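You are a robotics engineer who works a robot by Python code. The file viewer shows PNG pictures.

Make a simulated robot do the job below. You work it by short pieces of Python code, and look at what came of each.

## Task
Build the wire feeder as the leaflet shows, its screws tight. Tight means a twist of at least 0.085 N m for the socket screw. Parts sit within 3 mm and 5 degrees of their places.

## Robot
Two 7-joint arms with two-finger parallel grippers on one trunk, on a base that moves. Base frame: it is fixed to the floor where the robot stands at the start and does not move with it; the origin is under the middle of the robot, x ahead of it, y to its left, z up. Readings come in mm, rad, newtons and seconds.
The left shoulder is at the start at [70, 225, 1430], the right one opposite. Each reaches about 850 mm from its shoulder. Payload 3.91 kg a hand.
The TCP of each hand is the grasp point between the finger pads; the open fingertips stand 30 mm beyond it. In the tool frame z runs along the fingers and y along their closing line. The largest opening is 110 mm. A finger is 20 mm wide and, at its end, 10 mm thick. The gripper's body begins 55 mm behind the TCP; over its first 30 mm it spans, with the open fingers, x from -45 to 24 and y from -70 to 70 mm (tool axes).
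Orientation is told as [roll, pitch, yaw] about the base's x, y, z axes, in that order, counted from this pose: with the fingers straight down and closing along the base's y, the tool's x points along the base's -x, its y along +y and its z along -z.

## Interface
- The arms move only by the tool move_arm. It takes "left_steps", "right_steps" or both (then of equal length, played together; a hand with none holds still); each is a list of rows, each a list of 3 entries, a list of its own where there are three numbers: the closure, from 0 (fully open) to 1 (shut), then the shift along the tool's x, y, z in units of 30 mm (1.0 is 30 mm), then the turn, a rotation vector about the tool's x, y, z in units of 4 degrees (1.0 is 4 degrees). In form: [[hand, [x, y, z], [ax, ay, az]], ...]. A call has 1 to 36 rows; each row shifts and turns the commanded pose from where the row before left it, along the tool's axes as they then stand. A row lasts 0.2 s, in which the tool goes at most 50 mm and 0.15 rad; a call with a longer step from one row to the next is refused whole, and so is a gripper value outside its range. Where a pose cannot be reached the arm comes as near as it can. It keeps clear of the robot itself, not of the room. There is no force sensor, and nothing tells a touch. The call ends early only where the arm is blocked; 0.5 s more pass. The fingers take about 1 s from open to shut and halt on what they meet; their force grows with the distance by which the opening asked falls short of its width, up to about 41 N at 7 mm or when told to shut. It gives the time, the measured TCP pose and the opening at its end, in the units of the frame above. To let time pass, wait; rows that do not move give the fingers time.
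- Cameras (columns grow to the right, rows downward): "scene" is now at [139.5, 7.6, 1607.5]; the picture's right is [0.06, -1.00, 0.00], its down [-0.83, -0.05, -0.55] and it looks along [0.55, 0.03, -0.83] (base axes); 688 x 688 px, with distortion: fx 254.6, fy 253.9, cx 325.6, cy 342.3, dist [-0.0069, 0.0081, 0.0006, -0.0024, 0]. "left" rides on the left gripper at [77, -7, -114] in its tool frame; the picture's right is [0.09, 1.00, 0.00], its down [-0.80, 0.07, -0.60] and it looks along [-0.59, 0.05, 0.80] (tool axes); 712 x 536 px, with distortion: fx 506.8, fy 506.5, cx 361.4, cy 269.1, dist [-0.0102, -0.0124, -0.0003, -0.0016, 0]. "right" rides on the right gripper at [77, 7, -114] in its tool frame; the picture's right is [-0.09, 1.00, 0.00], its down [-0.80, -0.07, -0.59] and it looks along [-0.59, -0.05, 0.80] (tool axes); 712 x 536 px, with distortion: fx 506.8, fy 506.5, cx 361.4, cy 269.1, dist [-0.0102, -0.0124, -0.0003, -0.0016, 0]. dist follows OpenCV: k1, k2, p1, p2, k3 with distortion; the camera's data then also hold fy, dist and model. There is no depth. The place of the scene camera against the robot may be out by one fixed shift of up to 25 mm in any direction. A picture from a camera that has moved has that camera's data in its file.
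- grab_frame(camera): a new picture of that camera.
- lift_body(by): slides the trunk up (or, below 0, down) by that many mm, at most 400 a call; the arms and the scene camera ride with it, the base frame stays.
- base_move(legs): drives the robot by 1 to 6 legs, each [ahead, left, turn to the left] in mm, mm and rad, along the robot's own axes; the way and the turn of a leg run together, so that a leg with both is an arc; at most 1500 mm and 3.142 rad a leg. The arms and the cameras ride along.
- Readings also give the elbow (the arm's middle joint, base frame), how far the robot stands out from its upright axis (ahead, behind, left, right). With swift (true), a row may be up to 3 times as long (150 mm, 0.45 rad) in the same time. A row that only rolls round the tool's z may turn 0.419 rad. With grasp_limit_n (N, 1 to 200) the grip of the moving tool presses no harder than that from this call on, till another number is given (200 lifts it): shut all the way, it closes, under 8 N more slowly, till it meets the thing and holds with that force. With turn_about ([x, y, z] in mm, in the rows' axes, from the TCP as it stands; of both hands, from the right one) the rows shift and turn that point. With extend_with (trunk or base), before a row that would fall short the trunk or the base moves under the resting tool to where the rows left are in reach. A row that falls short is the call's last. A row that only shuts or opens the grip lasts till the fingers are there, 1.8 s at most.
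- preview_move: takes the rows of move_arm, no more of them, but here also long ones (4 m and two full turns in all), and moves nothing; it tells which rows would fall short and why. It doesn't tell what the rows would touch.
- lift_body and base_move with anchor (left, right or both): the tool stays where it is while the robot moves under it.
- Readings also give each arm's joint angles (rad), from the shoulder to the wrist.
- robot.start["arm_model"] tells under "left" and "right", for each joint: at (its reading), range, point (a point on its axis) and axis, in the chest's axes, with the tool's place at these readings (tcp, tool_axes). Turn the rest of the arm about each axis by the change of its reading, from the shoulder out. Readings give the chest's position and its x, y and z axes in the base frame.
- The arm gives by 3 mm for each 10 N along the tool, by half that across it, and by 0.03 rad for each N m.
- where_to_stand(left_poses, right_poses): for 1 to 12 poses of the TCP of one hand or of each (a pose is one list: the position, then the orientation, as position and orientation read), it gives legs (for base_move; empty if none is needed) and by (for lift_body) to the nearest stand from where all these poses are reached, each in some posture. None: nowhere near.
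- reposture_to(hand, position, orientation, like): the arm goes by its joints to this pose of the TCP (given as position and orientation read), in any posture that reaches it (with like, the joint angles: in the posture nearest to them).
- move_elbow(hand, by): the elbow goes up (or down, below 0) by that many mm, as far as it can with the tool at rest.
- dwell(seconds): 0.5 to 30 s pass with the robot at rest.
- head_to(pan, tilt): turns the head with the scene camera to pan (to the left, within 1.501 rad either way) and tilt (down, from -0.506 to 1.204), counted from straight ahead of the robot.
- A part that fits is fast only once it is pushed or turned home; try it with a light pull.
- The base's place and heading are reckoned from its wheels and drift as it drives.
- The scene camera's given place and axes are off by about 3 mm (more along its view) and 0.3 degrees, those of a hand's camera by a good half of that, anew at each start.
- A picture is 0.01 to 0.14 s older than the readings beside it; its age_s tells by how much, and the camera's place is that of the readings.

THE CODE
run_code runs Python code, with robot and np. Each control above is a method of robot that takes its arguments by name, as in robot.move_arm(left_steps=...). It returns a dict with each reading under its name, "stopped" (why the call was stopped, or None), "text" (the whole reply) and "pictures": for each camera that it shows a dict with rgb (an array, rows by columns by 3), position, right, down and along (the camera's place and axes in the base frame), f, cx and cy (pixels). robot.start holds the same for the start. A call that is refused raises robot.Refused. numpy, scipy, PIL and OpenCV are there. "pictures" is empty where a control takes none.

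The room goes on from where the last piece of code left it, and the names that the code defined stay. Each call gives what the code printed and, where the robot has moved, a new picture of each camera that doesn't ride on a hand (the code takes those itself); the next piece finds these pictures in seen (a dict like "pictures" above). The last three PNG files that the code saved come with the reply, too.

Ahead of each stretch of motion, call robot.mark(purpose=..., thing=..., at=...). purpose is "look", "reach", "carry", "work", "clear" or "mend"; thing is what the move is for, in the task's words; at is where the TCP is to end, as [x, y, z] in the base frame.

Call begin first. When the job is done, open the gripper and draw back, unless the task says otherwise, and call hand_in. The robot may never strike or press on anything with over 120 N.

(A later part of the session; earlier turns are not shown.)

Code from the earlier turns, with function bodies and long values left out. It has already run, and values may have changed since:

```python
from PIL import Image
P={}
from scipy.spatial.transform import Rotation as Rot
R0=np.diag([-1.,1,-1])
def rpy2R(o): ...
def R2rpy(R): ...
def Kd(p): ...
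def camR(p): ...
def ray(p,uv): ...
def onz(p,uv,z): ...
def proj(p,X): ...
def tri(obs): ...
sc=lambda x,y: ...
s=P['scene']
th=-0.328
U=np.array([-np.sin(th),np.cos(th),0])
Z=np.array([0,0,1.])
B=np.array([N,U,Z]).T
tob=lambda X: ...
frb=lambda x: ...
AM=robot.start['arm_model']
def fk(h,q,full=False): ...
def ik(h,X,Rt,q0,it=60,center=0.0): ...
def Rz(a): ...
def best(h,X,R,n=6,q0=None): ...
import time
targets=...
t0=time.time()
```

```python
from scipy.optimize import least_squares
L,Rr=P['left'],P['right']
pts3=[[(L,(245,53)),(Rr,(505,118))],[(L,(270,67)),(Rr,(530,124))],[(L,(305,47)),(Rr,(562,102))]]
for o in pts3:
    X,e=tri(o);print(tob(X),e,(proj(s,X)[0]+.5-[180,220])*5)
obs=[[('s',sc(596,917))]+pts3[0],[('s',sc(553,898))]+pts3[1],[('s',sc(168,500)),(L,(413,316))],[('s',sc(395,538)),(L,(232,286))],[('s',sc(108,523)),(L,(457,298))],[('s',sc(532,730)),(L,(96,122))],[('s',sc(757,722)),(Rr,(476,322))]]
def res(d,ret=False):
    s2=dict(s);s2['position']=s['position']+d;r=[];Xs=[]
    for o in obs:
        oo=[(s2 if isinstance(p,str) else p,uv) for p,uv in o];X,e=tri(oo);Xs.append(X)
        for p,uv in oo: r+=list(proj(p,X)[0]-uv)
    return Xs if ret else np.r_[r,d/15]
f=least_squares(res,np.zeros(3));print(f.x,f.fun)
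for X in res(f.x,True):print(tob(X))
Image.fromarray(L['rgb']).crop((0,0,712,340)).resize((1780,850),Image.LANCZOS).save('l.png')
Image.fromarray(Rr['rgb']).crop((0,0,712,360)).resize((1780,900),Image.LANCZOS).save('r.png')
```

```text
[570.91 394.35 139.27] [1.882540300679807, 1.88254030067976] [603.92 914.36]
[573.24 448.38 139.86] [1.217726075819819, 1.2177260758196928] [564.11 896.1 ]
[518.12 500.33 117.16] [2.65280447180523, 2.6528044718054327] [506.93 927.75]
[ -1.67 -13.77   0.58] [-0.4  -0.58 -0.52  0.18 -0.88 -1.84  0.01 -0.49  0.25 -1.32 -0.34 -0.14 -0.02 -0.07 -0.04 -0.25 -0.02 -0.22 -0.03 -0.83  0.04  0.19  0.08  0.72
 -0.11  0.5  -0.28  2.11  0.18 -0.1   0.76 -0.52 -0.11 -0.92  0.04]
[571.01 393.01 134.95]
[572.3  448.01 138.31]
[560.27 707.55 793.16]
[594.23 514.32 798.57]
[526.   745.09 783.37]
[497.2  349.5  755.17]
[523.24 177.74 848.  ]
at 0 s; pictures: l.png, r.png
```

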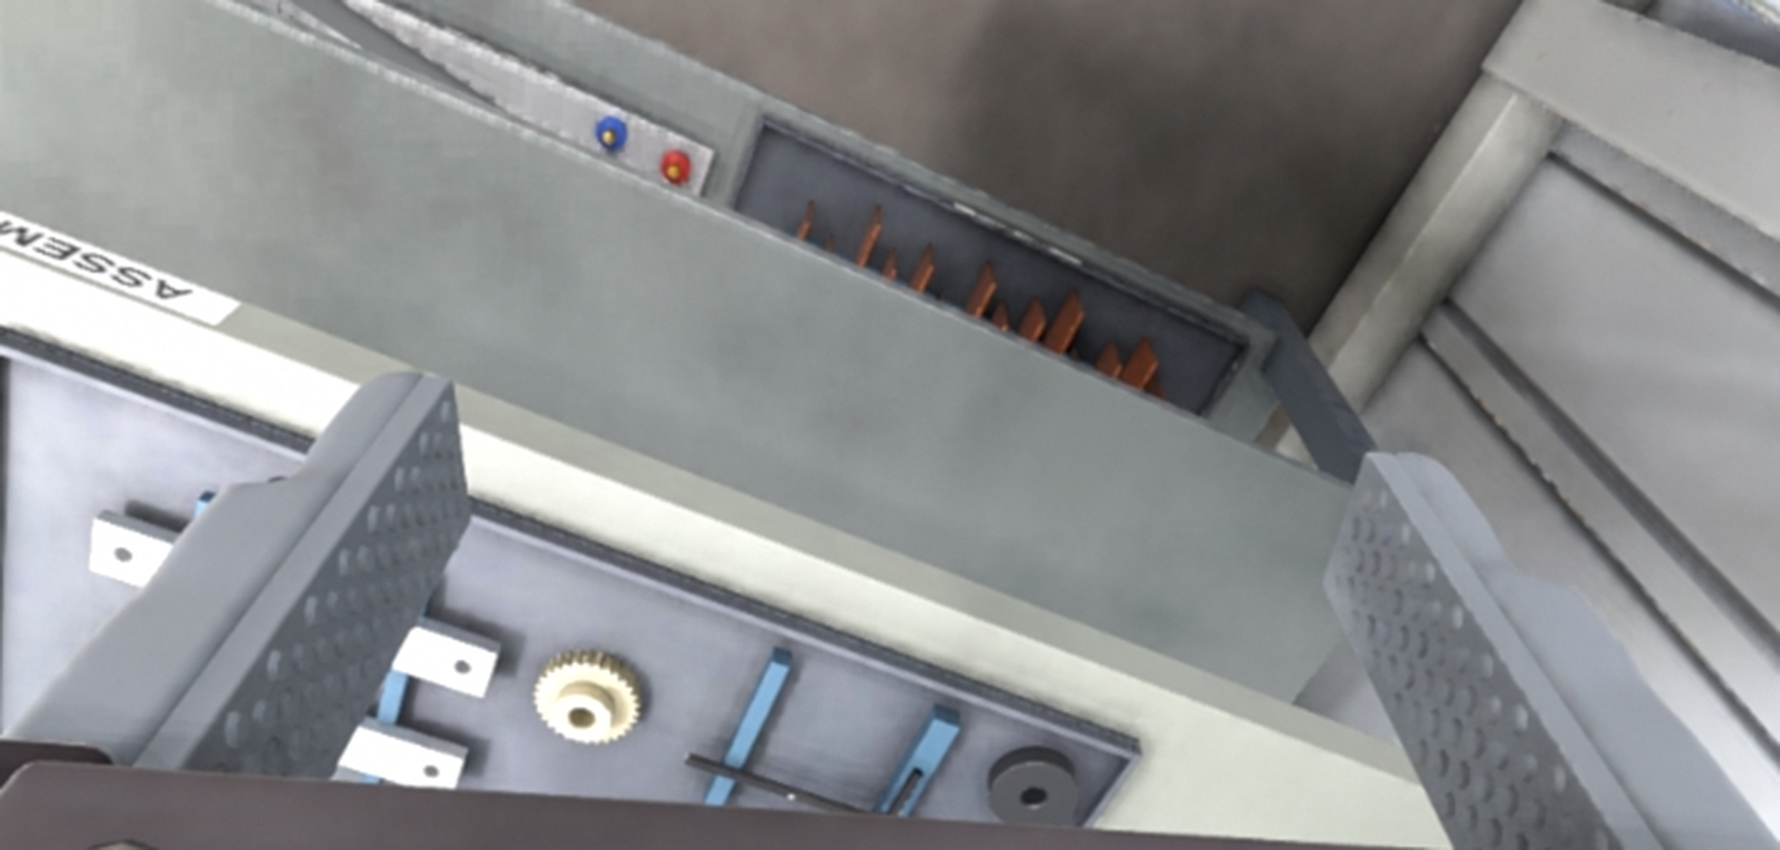

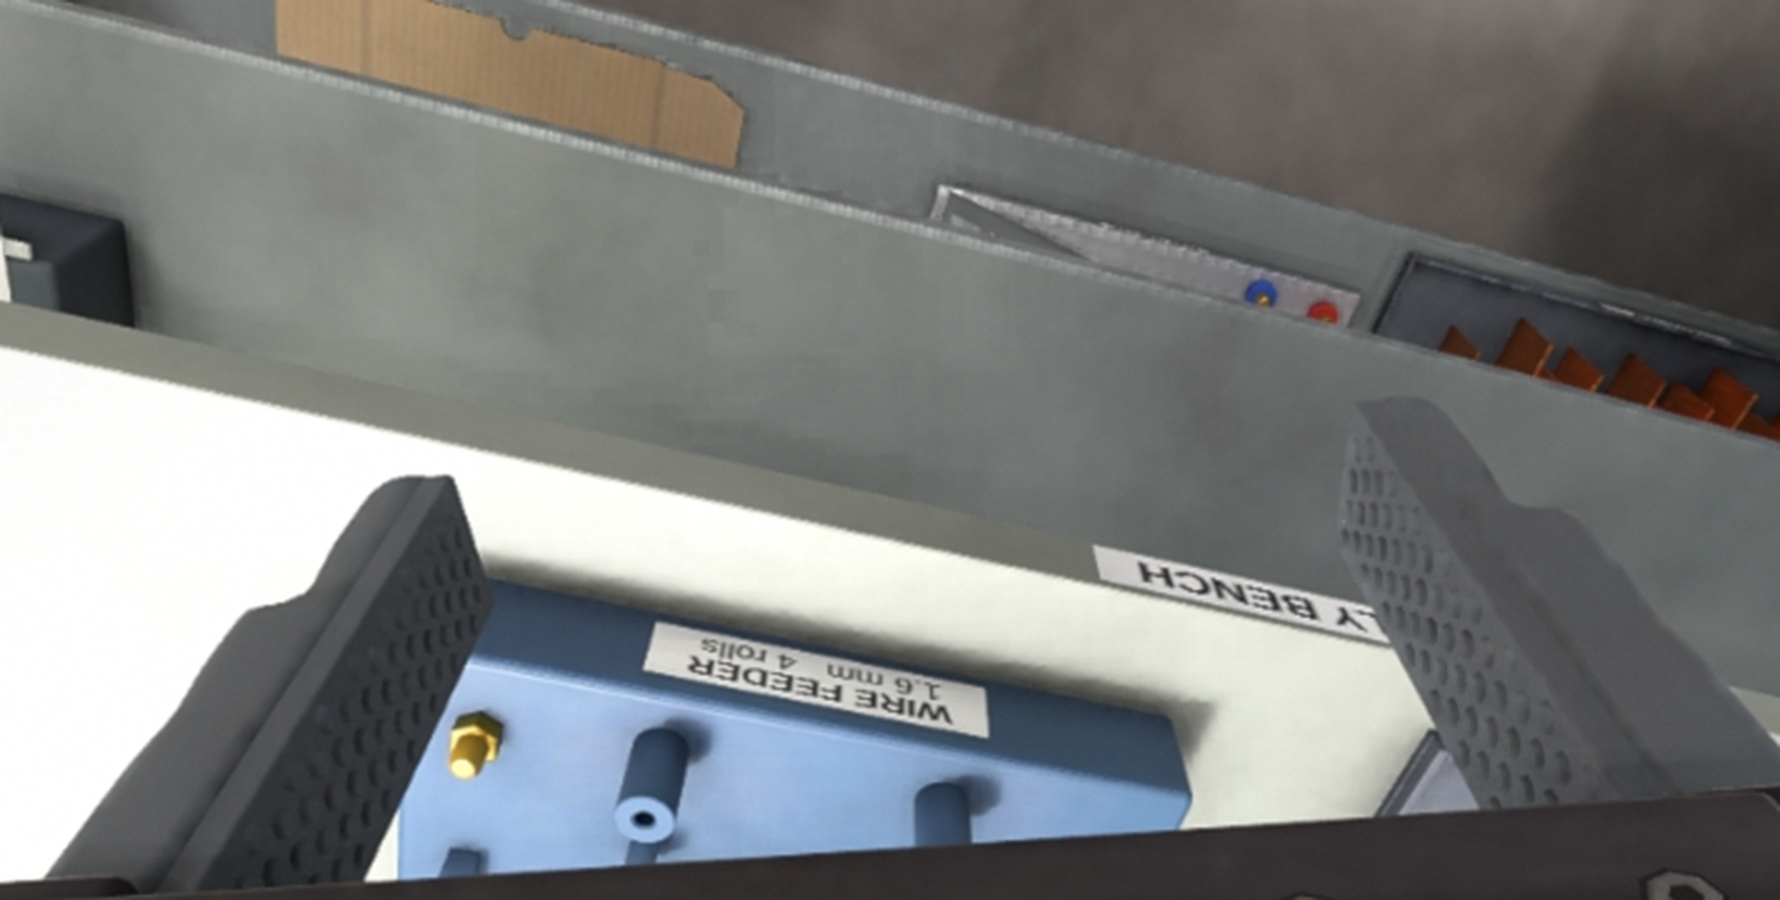

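```python
def arc(dx,dy,t):
    d=Rz(-t/2)[:2,:2]@[dx,dy]
    if abs(t)>1e-6: d=d*(t/2)/np.sin(t/2)
    return [float(d[0]),float(d[1]),float(t)]
tg=frb((190,190,0));leg=arc(tg[0]+2.2,tg[1]+.5,th-0.55);print(tg,leg)
robot.mark(purpose='reach',thing='wire feeder bench',at=list(map(float,frb((802,291,1094)))))
r=robot.base_move(legs=[leg]);print(r['text'])
S=r
```

```text
[241.08 118.66   0.  ] [175.13424352332893, 218.20669618034182, -0.8780000000000001]
time_s: 2.8
left_position: [855.3, 21.9, 1095.9]
left_orientation: [0.0, 0.0, -0.87]
left_width: 110.1
left_joint angles: [-0.894, 2.292, 0.274, 1.688, -0.782, 0.344, 2.262]
left_elbow: [739.0, 221.6, 1542.3]
right_position: [425.3, -206.9, 1014.1]
right_orientation: [0.0, 0.0, -0.869]
right_width: 110.1
right_joint angles: [-0.11, 0.073, -0.496, 1.969, 0.042, -1.838, 0.459]
right_elbow: [95.1, -78.6, 1132.0]
trunk travel left (down, up): [-925.0, 15.0]
robot x, y, heading: [243.2, 122.8, -0.871]
stands out: [521.0, 265.0, 525.0, 304.0]
chest position: [246.0, 115.9, 1430.1]
chest axes: [[0.6447, -0.7644, -0.0019], [0.7644, 0.6447, -0.0011], [0.0021, -0.0008, 1.0]]
head pan, tilt: [0.061, 0.984]
at 3 s; pictures: scene
```

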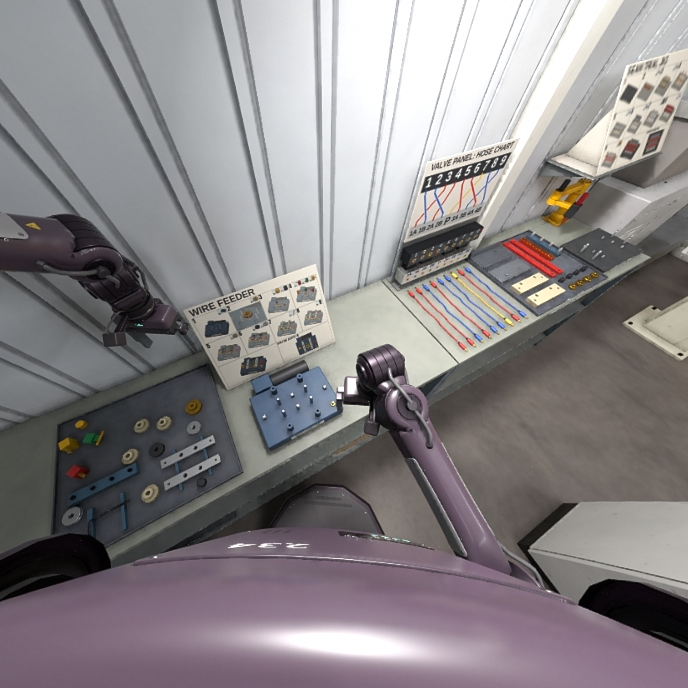

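```python
s1=seen['scene']
def crop(p,box,k,name,rot=False,grid=0):
    im=Image.fromarray(p['rgb']).crop(box).resize(((box[2]-box[0])*k,(box[3]-box[1])*k),Image.LANCZOS)
    if rot: im=im.rotate(180)
    im.save(name)
crop(s1,(40,250,360,550),5,'s.png')
for a,b in [(sc(897,92),(183,307)),(sc(1517,245),(316,264)),(sc(805,472),(227,390)),(sc(1327,643),(336,341)),(sc(632,720),(243,471)),(sc(825,350),(210,364))]:
    X,e=tri([(s,a),(s1,b)]);print(tob(X),e)
from scipy.spatial.transform import Slerp
from scipy.ndimage import gaussian_filter1d
def pose(h,r=None):
    r=r or S
    return np.array(r[h+'_position'],float),rpy2R(r[h+'_orientation'])
def Rb(yaw=0,pitch=0,roll=0):
    # orientation in bench axes; pitch>0: fingers lean forward
    return Rz(th+yaw)@Rot.from_euler('y',-pitch).as_matrix()@Rot.from_euler('x',roll).as_matrix()@R0
def path(start,wps,v=42,w=0.125,acc=14,blend=25,vend=None):
    ps=[start[0]]+[np.array(x[0],float) for x in wps];Rs=[start[1]]+[x[1] for x in wps]
    seg=[max(np.linalg.norm(ps[i+1]-ps[i]),np.linalg.norm(Rot.from_matrix(Rs[i+1]@Rs[i].T).as_rotvec())*v/w,1e-3) for i in range(len(ps)-1)]
    cs=np.r_[0,np.cumsum(seg)];Lt=cs[-1]
    n=max(int(Lt),20);ss=np.linspace(0,Lt,n+1)
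    Pp=np.array([np.interp(ss,cs,[p[k] for p in ps]) for k in range(3)]).T
    Q=Slerp(cs,Rot.from_matrix(Rs))(np.clip(ss,0,cs[-1])).as_quat()
    for i in range(1,len(Q)):
        if Q[i]@Q[i-1]<0:Q[i]*=-1
    if len(wps)>1 and blend:
        sg=min(blend*.6,min(seg[0],seg[-1])/2.5)*n/Lt;m=min(int(4*sg)+1,n)
        def sm(A):
            E=np.vstack([2*A[0]-A[m:0:-1],A,2*A[-1]-A[-2:-m-2:-1]]);return gaussian_filter1d(E,max(sg,.01),axis=0)[m:-m]
        Pp=sm(Pp);Q=sm(Q)
    a2=acc if vend is None else vend
    vv=np.minimum(v,np.minimum(np.sqrt(2*acc*(ss+.3)),np.sqrt(2*a2*(Lt-ss+.3))))
    tt=np.r_[0,np.cumsum(np.diff(ss)/((vv[1:]+vv[:-1])/2))];nr=max(1,int(np.ceil(tt[-1])))
    si=np.interp(np.linspace(0,tt[-1],nr+1)[1:],tt,ss)
    out=[]
    for x in si:
        p=np.array([np.interp(x,ss,Pp[:,k]) for k in range(3)]);q=np.array([np.interp(x,ss,Q[:,k]) for k in range(4)])
        out.append((p,Rot.from_quat(q).as_matrix()))
    out[-1]=(ps[-1],Rs[-1]);return out
def torows(start,poses,g):
    p,R=start;rows=[]
    gs=g if hasattr(g,'__len__') else [g]*len(poses)
    for (p1,R1),gi in zip(poses,gs):
        rows.append([float(gi),list(map(float,R.T@(p1-p)/30)),list(map(float,Rot.from_matrix(R.T@R1).as_rotvec()/np.radians(4)))]);p,R=p1,R1
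    return rows
CAMT={'left':np.array([77,-7,-114.]),'right':np.array([77,7,-114.])}
def tcp_for_cam(h,C,R): return np.array(C)-R@CAMT[h]
```

```text
[ 962.72  262.25 1030.08] [3.9072884901518186, 3.90728849015179]
[ 953.34 -177.06 1033.39] [5.091908110373705, 5.091908110373762]
[760.6  251.99 817.06] [6.366529262904793, 6.366529262904797]
[ 794.74 -177.6   765.84] [3.6145140055638705, 3.614514005563736]
[499.31 280.18 824.04] [2.871796838236725, 2.8717968382367434]
[852.7 270.2 861.2] [5.413601461838316, 5.413601461838306]
at 3 s; pictures: s.png
```

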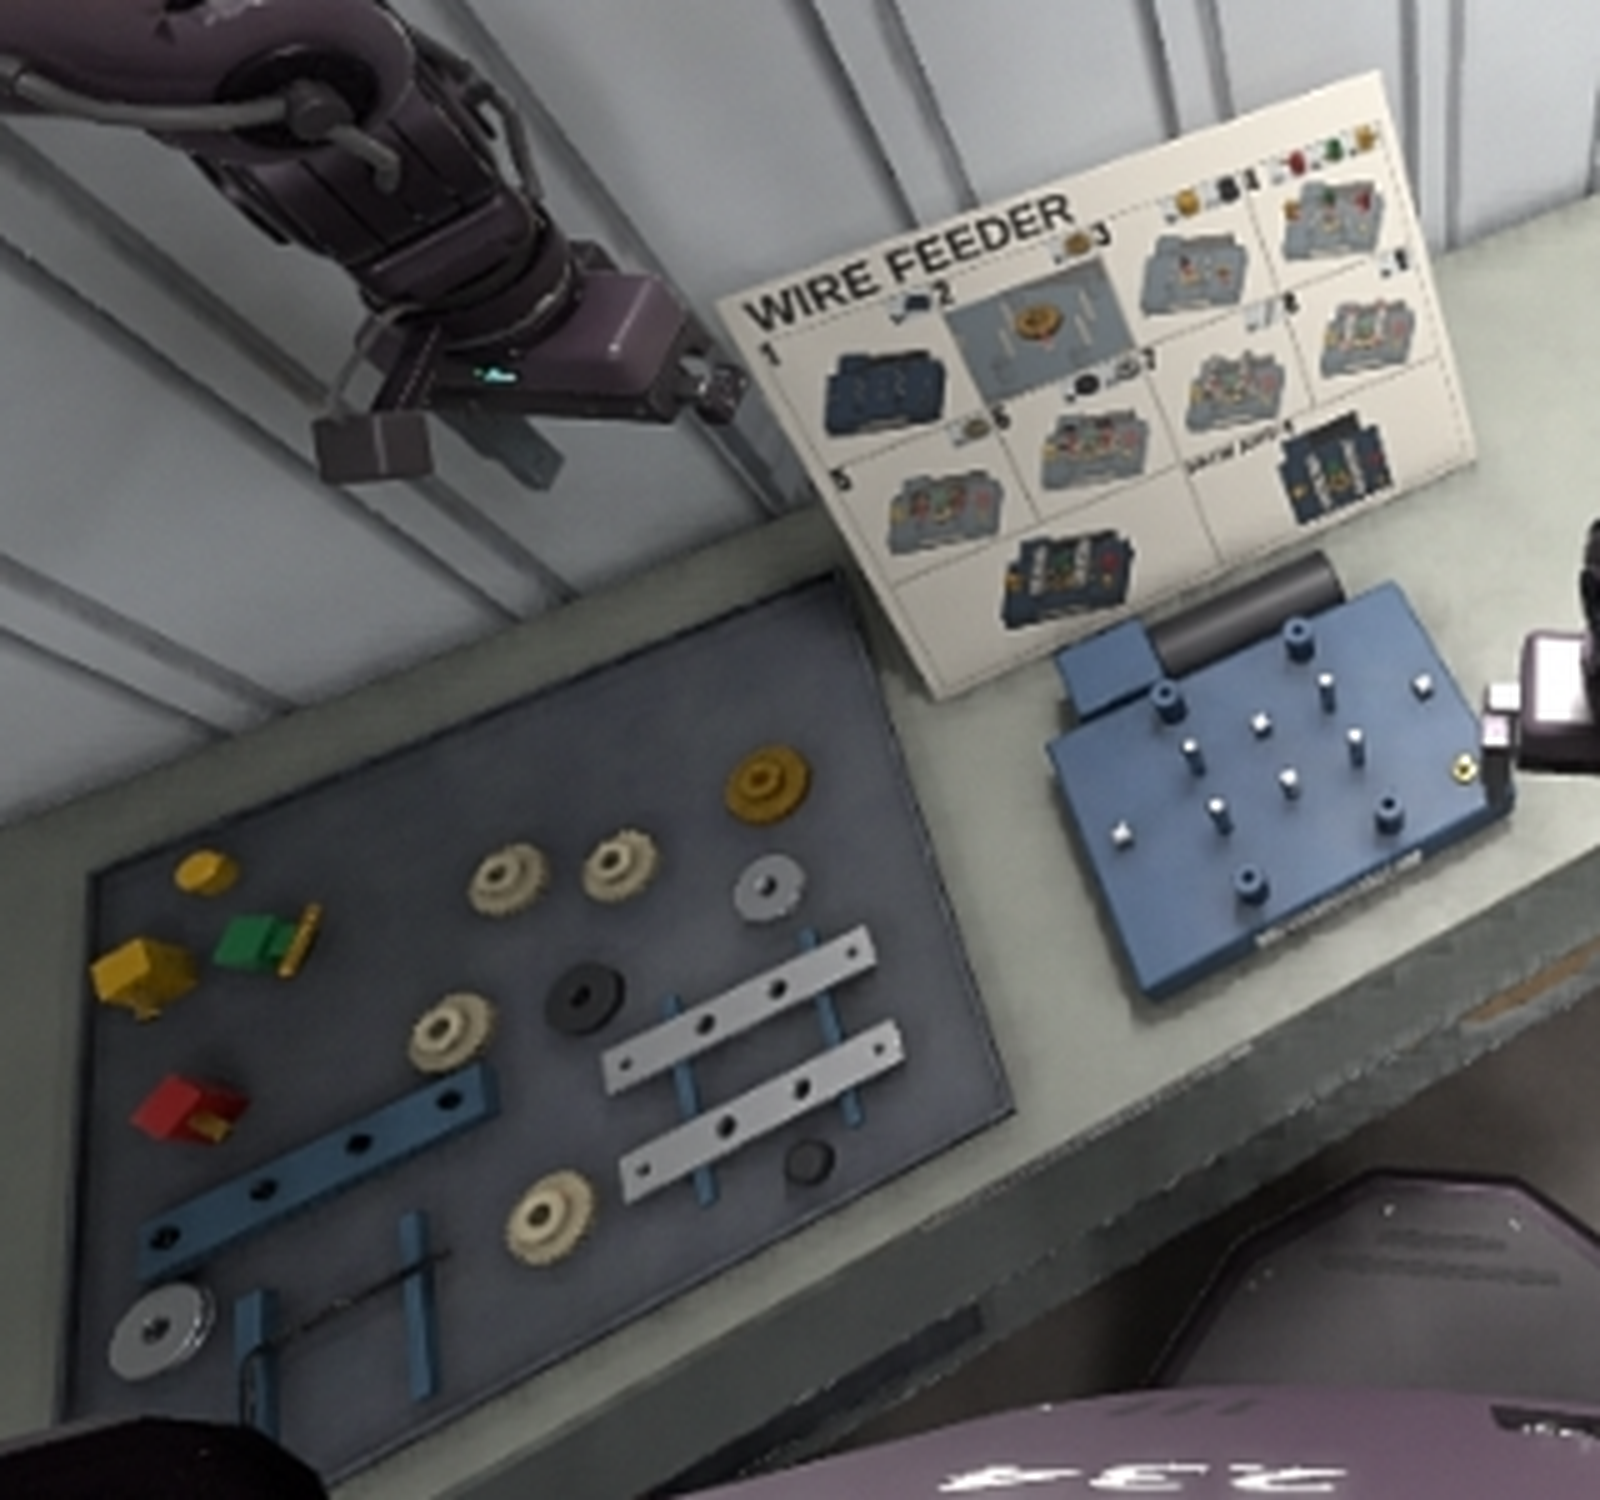

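```python
CAX={'left':np.array([[0.087,0.996,0],[-0.80,0.07,-0.596],[-0.593,0.051,0.803]]).T,'right':None}
for h in('left','right'):
    p0,Rh=pose(h,robot.start);print(h,Rh.T@(P[h]['position']-p0));CAX[h]=Rh.T@camR(P[h]);print(CAX[h].T)
def vcam(h,p,R):
    c=dict(P[h]);M=R@CAX[h];c.update(position=p+R@CAMT[h],right=M[:,0],down=M[:,1],along=M[:,2]);return c
def leaf(u,sv): return frb((785+173*sv,u,790+242*sv))
nl=frb((-0.814,0,0.581))
RD={}
for h,u in(('left',146),('right',-68)):
    R=Rb(0,np.radians(30));C=leaf(u,.62)+290*nl
    p=tcp_for_cam(h,C,R)
    c=vcam(h,p,R);p=p+U*((proj(c,leaf(u,.7))[0][0]-365)*290/507)
    RD[h]=(p,R);print(h,tob(p))
    for dz in(0,-130):
        c=vcam(h,p+Z*dz,R)
        for sv in(.89,.6,.3,0.02): print(dz,sv,proj(c,[leaf(u-105,sv),leaf(u+105,sv)]).ravel())
def chest(r=None):
    r=r or S
    return np.array(r['chest position'],float),np.array(r['chest axes'],float).T
c,Rc=chest()
for dz in (0,-130):
  q,e,er,mg=ik('left',Rc.T@(RD['left'][0]-c),Rc.T@RD['left'][1],[0.5,0.3,-0.3,1.6,0,-1.5,0.3],center=.3);print(q,e,mg,tob(Rc@fk('left',q,True)[2][3]+c))
rows=torows(pose('right'),path(pose('right'),[RD['right']]),0)
print(len(rows),robot.preview_move(right_steps=rows)['text'])
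```

```text
left [  76.84   -5.46 -115.94]
[[ 0.09  1.   -0.  ]
 [-0.8   0.07 -0.6 ]
 [-0.59  0.05  0.8 ]]
right [  78.31    5.16 -113.34]
[[-0.09  1.   -0.  ]
 [-0.8  -0.07 -0.59]
 [-0.59 -0.05  0.8 ]]
left [ 779.88  138.5  1048.3 ]
0 0.89 [177.85 287.84 530.14 311.01]
0 0.6 [178.4  135.64 552.27 166.3 ]
0 0.3 [179.72 -42.26 577.11  -2.22]
0 0.02 [ 183.17 -224.46  600.43 -175.03]
-130 0.89 [128.53 537.59 551.97 554.14]
-130 0.6 [124.12 371.98 581.88 397.81]
-130 0.3 [119.85 168.74 616.79 207.53]
-130 0.02 [116.84 -54.33 652.74   0.19]
right [ 779.88  -64.84 1048.3 ]
0 0.89 [199.   312.03 551.64 287.86]
0 0.6 [176.82 166.88 551.01 135.98]
0 0.3 [151.55  -2.11 549.15 -41.31]
0 0.02 [ 127.22 -175.49  544.59 -222.57]
-130 0.89 [178.21 556.33 602.4  536.96]
-130 0.6 [148.86 399.26 607.44 371.52]
-130 0.3 [114.15 208.13 611.9  168.73]
-130 0.02 [ 77.73  -0.16 614.36 -53.4 ]
[ 0.1   0.37 -0.34  1.82  0.3  -1.46  0.63] 2.604892696897332e-13 0.551222683695668 [ 459.13  409.46 1151.41]
[ 0.1   0.37 -0.34  1.82  0.3  -1.46  0.63] 2.604892696897332e-13 0.551222683695668 [ 459.13  409.46 1151.41]
11 every row is in reach
at 3 s; pictures: scene
```

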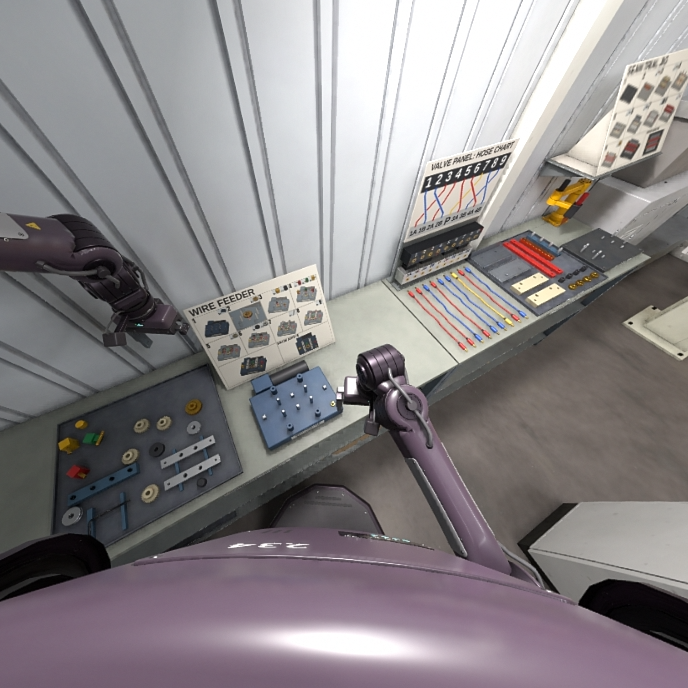

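```python
q0=np.array(S['left_joint angles'])
def show(q0,q1,h='left',n=11):
    c,Rc=chest()
    for t in np.linspace(0,1,n):
        x,R,pts,_=fk(h,q0+(q1-q0)*t,True)
        print(round(t,1),tob(Rc@x+c),'z',tob(Rc@R[:,2]),'wr',tob(Rc@pts[5]+c),'el',tob(Rc@pts[3]+c))
show(q0,q)
rows=torows(pose('left'),path(pose('left'),[RD['left']]),0)
print(len(rows),robot.preview_move(left_steps=rows)['text'])
```

```text
0.0 [ 799.49  295.74 1098.63] z [ 0. -0. -1.] wr [ 799.06  295.96 1288.63] el [ 626.19  448.53 1542.35]
0.1 [ 839.16  320.48 1101.57] z [ 0.2  -0.12 -0.97] wr [ 801.45  343.53 1286.36] el [ 605.52  502.03 1525.33]
0.2 [ 869.28  342.78 1102.55] z [ 0.39 -0.19 -0.9 ] wr [ 795.51  379.52 1273.74] el [ 581.05  546.31 1496.22]
0.3 [ 889.6   360.62 1099.99] z [ 0.55 -0.21 -0.81] wr [ 784.31  400.67 1252.99] el [ 555.31  578.71 1456.56]
0.4 [ 900.15  371.3  1092.76] z [ 0.68 -0.18 -0.71] wr [ 770.57  404.92 1227.59] el [ 530.61  597.18 1408.85]
0.5 [ 901.25  371.59 1080.67] z [ 0.76 -0.11 -0.64] wr [ 756.31  391.67 1201.87] el [ 508.76  600.48 1356.34]
0.6 [ 893.48  358.11 1065.01] z [ 0.79 -0.02 -0.61] wr [ 742.65  361.77 1180.49] el [ 490.96  588.28 1302.77]
0.7 [ 877.42  328.09 1048.8 ] z [ 0.78  0.06 -0.63] wr [ 729.74  317.54 1167.87] el [ 477.67  561.17 1252.03]
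0.8 [ 853.41  280.25 1036.77] z [ 0.72  0.09 -0.69] wr [ 716.83  262.53 1167.66] el [ 468.66  520.66 1207.87]
0.9 [ 821.18  215.7  1034.69] z [ 0.62  0.08 -0.78] wr [ 702.47  201.19 1182.33] el [ 462.97  469.08 1173.5 ]
1.0 [ 779.84  138.52 1048.33] z [ 0.5   0.   -0.87] wr [ 684.78  138.57 1212.84] el [ 459.13  409.46 1151.41]
9 left hand would fall short: row 7, 8, 9 (row 7: joint 1, 7 at its end (1 is at the shoulder); short by 21.0 mm and 0.087 rad; another posture of the arm reaches the last pose; with extend_with the robot looks for a place from which the rows are in reach)
at 3 s; pictures: scene
```

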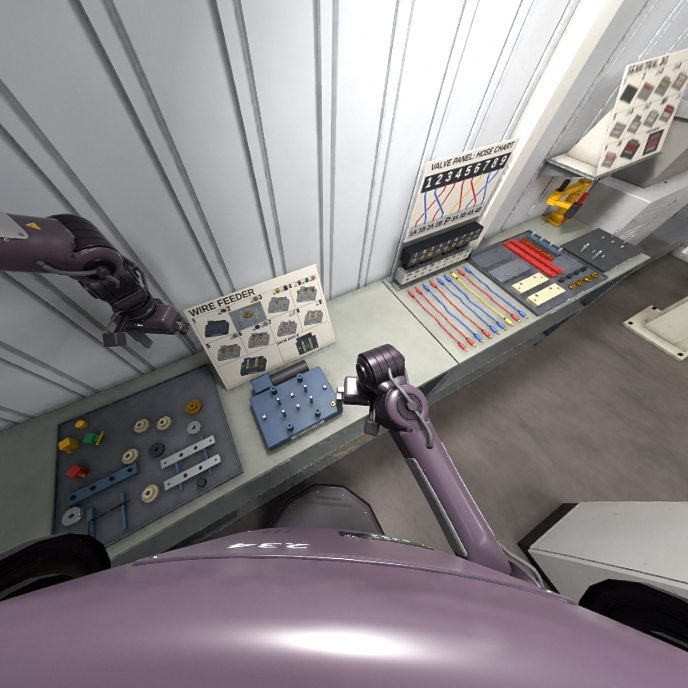

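```python
tips=np.array([[x,y,30] for x in(-10,10) for y in(-65,65)]+[[x,y,z] for x in(-45,24) for y in(-70,70) for z in (-55,-85)],float)
def sweep(q0,q1,h='left'):
    c,Rc=chest();mx=0;ml=1e9
    for t in np.linspace(0,1,31):
        x,R=fk(h,q0+(q1-q0)*t);T=tob((Rc@(x[:,None]+R@tips.T)).T+c)
        mx=max(mx,T[:,0].max());m=(T[:,1]<275)&(T[:,2]<1060)
        if m.any(): ml=min(ml,((T[m]-[785,0,790])@[-.814,0,.581]).min())
    return round(mx),round(ml)
c,Rc=chest()
for seed in([0.1,0.37,-.34,1.82,.3,-1.46,.63],[.3,.6,-.7,1.8,0,-1.3,.8],[.5,.8,-1,1.8,-.2,-1,1.2],[.6,1.,-1.3,1.8,-.4,-.6,1.6],[.5,1.3,-1.4,1.8,-.5,-.2,2]):
    q,e,er,mg=ik('left',Rc.T@(RD['left'][0]-c),Rc.T@RD['left'][1],seed);print(q,round(e,1),round(mg,2),sweep(q0,q),tob(Rc@fk('left',q,True)[2][3]+c))
for uv in[(100,408),(370,286),(30,423)]: print(tob(onz(s1,uv,788)))
```

```text
[ 0.1   0.37 -0.34  1.82  0.3  -1.46  0.63] 0.0 0.55 (951, 41) [ 459.13  409.47 1151.41]
[ 0.09  0.39 -0.29  1.83 -0.   -1.46  0.9 ] 0.0 0.55 (934, 46) [ 461.7   415.58 1153.74]
[ 0.19  0.44 -0.23  1.77 -0.82 -1.44  1.63] 0.0 0.57 (898, 61) [ 490.29  414.81 1165.1 ]
[ 0.71  0.77 -0.89  1.68 -1.33 -1.05  2.61] 0.0 0.14 (887, 78) [ 603.26  434.8  1267.57]
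[ 0.9   0.83 -1.16  1.69 -1.28 -0.94  2.72] 0.0 0.18 (886, 82) [ 623.79  434.48 1302.21]
[905.08 647.36 788.  ]
[ 972.58 -448.46  788.  ]
[952.15 838.79 788.  ]
at 3 s; pictures: none, as the robot has not moved
```

```python
fl=lambda a:[float(x) for x in a]
def brief(r):
    print('t',r['time_s'],'stopped',r['stopped'])
    for h in('left','right'):
        R=rpy2R(r[h+'_orientation']);e=Rot.from_matrix(B.T@R@R0).as_euler('xyz',degrees=True)
        print(' ',h,tob(r[h+'_position']),'rpy',e,'w',r[h+'_width'],'q',np.array(r[h+'_joint angles']))
    print('  chest z',r['chest position'][2])
LOG=[]
def snap(h):
    r=robot.grab_frame(camera=h);p=r['pictures'][h];p['h']=h
    if h!='scene': p['tcp']=pose(h,r if h+'_position' in r else S);p['w']=(r if h+'_width' in r else S)[h+'_width']
    LOG.append(p);p['id']=len(LOG)-1;return p
robot.mark(purpose='look',thing='leaflet',at=fl(RD['left'][0]))
S=robot.reposture_to(hand='left',position=fl(RD['left'][0]),orientation=fl(R2rpy(RD['left'][1])),like=[0.19,0.44,-0.23,1.77,-0.82,-1.44,1.63]);brief(S)
robot.mark(purpose='look',thing='leaflet',at=fl(RD['right'][0]))
S=robot.move_arm(right_steps=torows(pose('right'),path(pose('right'),[RD['right']]),0));brief(S)
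a1=snap('left');b1=snap('right')
crop(a1,(110,0,620,340),3,'l.png',True);crop(b1,(110,0,620,340),3,'r.png',True)
```

```text
t 7.8 stopped None
  left [ 778.88  137.65 1048.8 ] rpy [  0.11 -30.08   0.17] w 110.1 q [ 0.17  0.43 -0.22  1.79 -0.78 -1.45  1.59]
  right [ 469.7   -60.72 1014.3 ] rpy [ -0.11   0.06 -31.05] w 110.1 q [-0.11  0.07 -0.5   1.97  0.04 -1.84  0.46]
  chest z 1429.8
t 11.6 stopped None
  left [ 779.07  138.03 1048.8 ] rpy [  0.11 -30.08   0.17] w 110.1 q [ 0.17  0.43 -0.22  1.8  -0.78 -1.45  1.6 ]
  right [ 781.15  -63.96 1047.8 ] rpy [  0.23 -29.74  -0.23] w 110.1 q [ 0.62 -0.17 -0.51  1.05 -0.36 -1.12  0.39]
  chest z 1429.5
at 12 s; pictures: scene, l.png, r.png
```

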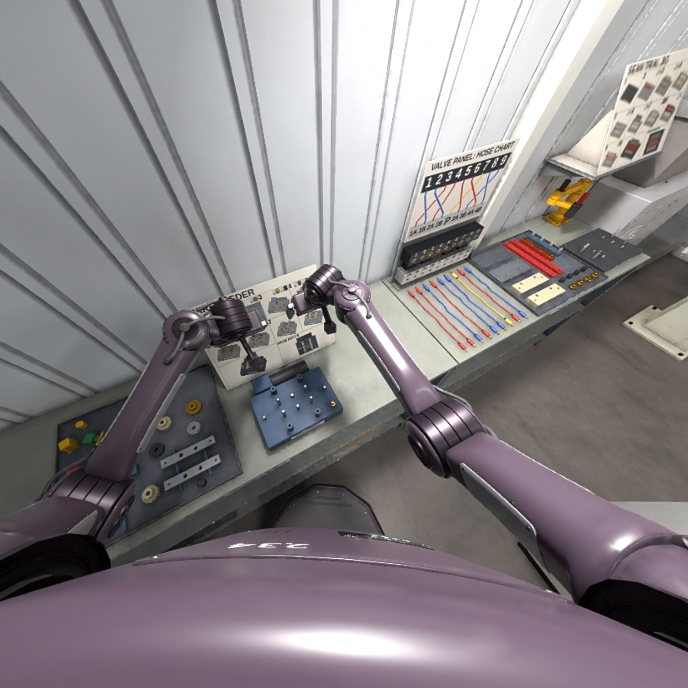

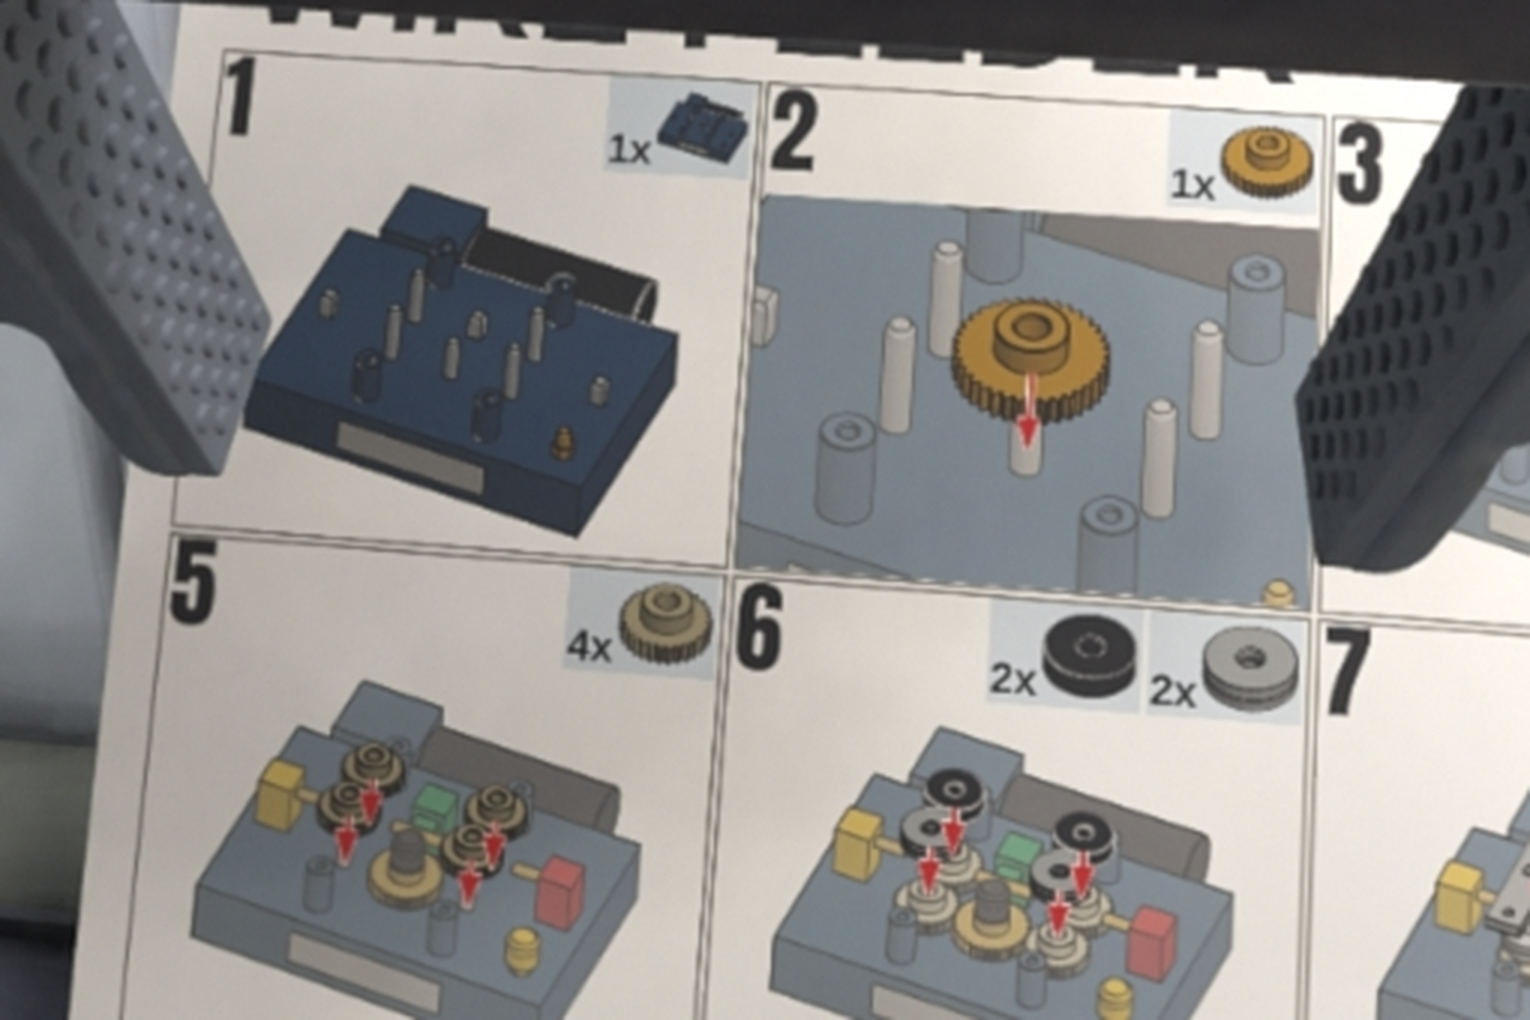

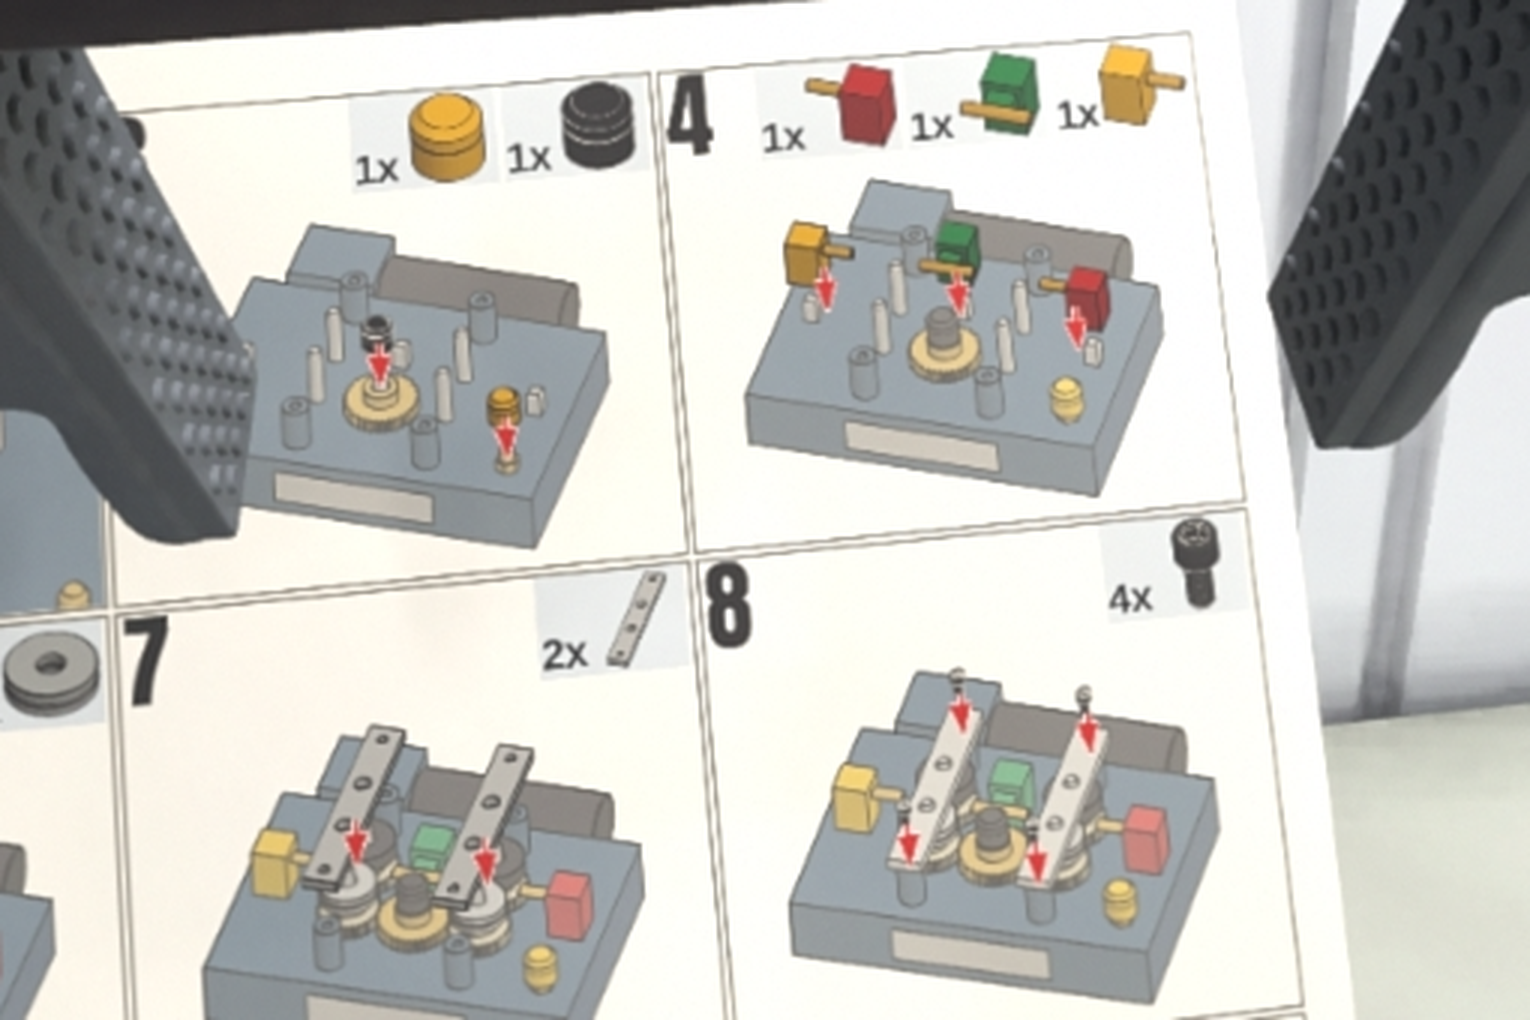

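```python
def unc(box,k,x,y,rot=True):
    if rot: return (box[2]-x/k-.5,box[3]-y/k-.5)
    return (box[0]+x/k-.5,box[1]+y/k-.5)
bx=(110,0,620,340)
X,e=tri([(a1,unc(bx,3,1318,614)),(b1,unc(bx,3,112,612))]);print(tob(X),e,(X-leaf(0,0))@nl)
if abs((X-leaf(0,0))@nl)<30:
    robot.mark(purpose='look',thing='leaflet',at=fl(pose('left')[0]-Z*130))
    S=robot.lift_body(by=-130);brief(S)
    a2=snap('left');b2=snap('right')
    crop(a2,(60,0,660,340),3,'l.png',True);crop(b2,(60,0,660,340),3,'r.png',True)
```

```text
[875.72  47.69 944.95] [0.5352130367931901, 0.5352130367931492] 16.175269038216307
t 13.7 stopped None
  left [780.45 138.61 917.6 ] rpy [  0.11 -30.08   0.17] w 110.1 q [ 0.16  0.43 -0.22  1.8  -0.75 -1.46  1.56]
  right [780.62 -64.88 918.5 ] rpy [  0.23 -29.74  -0.23] w 110.1 q [ 0.62 -0.17 -0.51  1.05 -0.36 -1.12  0.39]
  chest z 1300.8
at 14 s; pictures: scene, l.png, r.png
```

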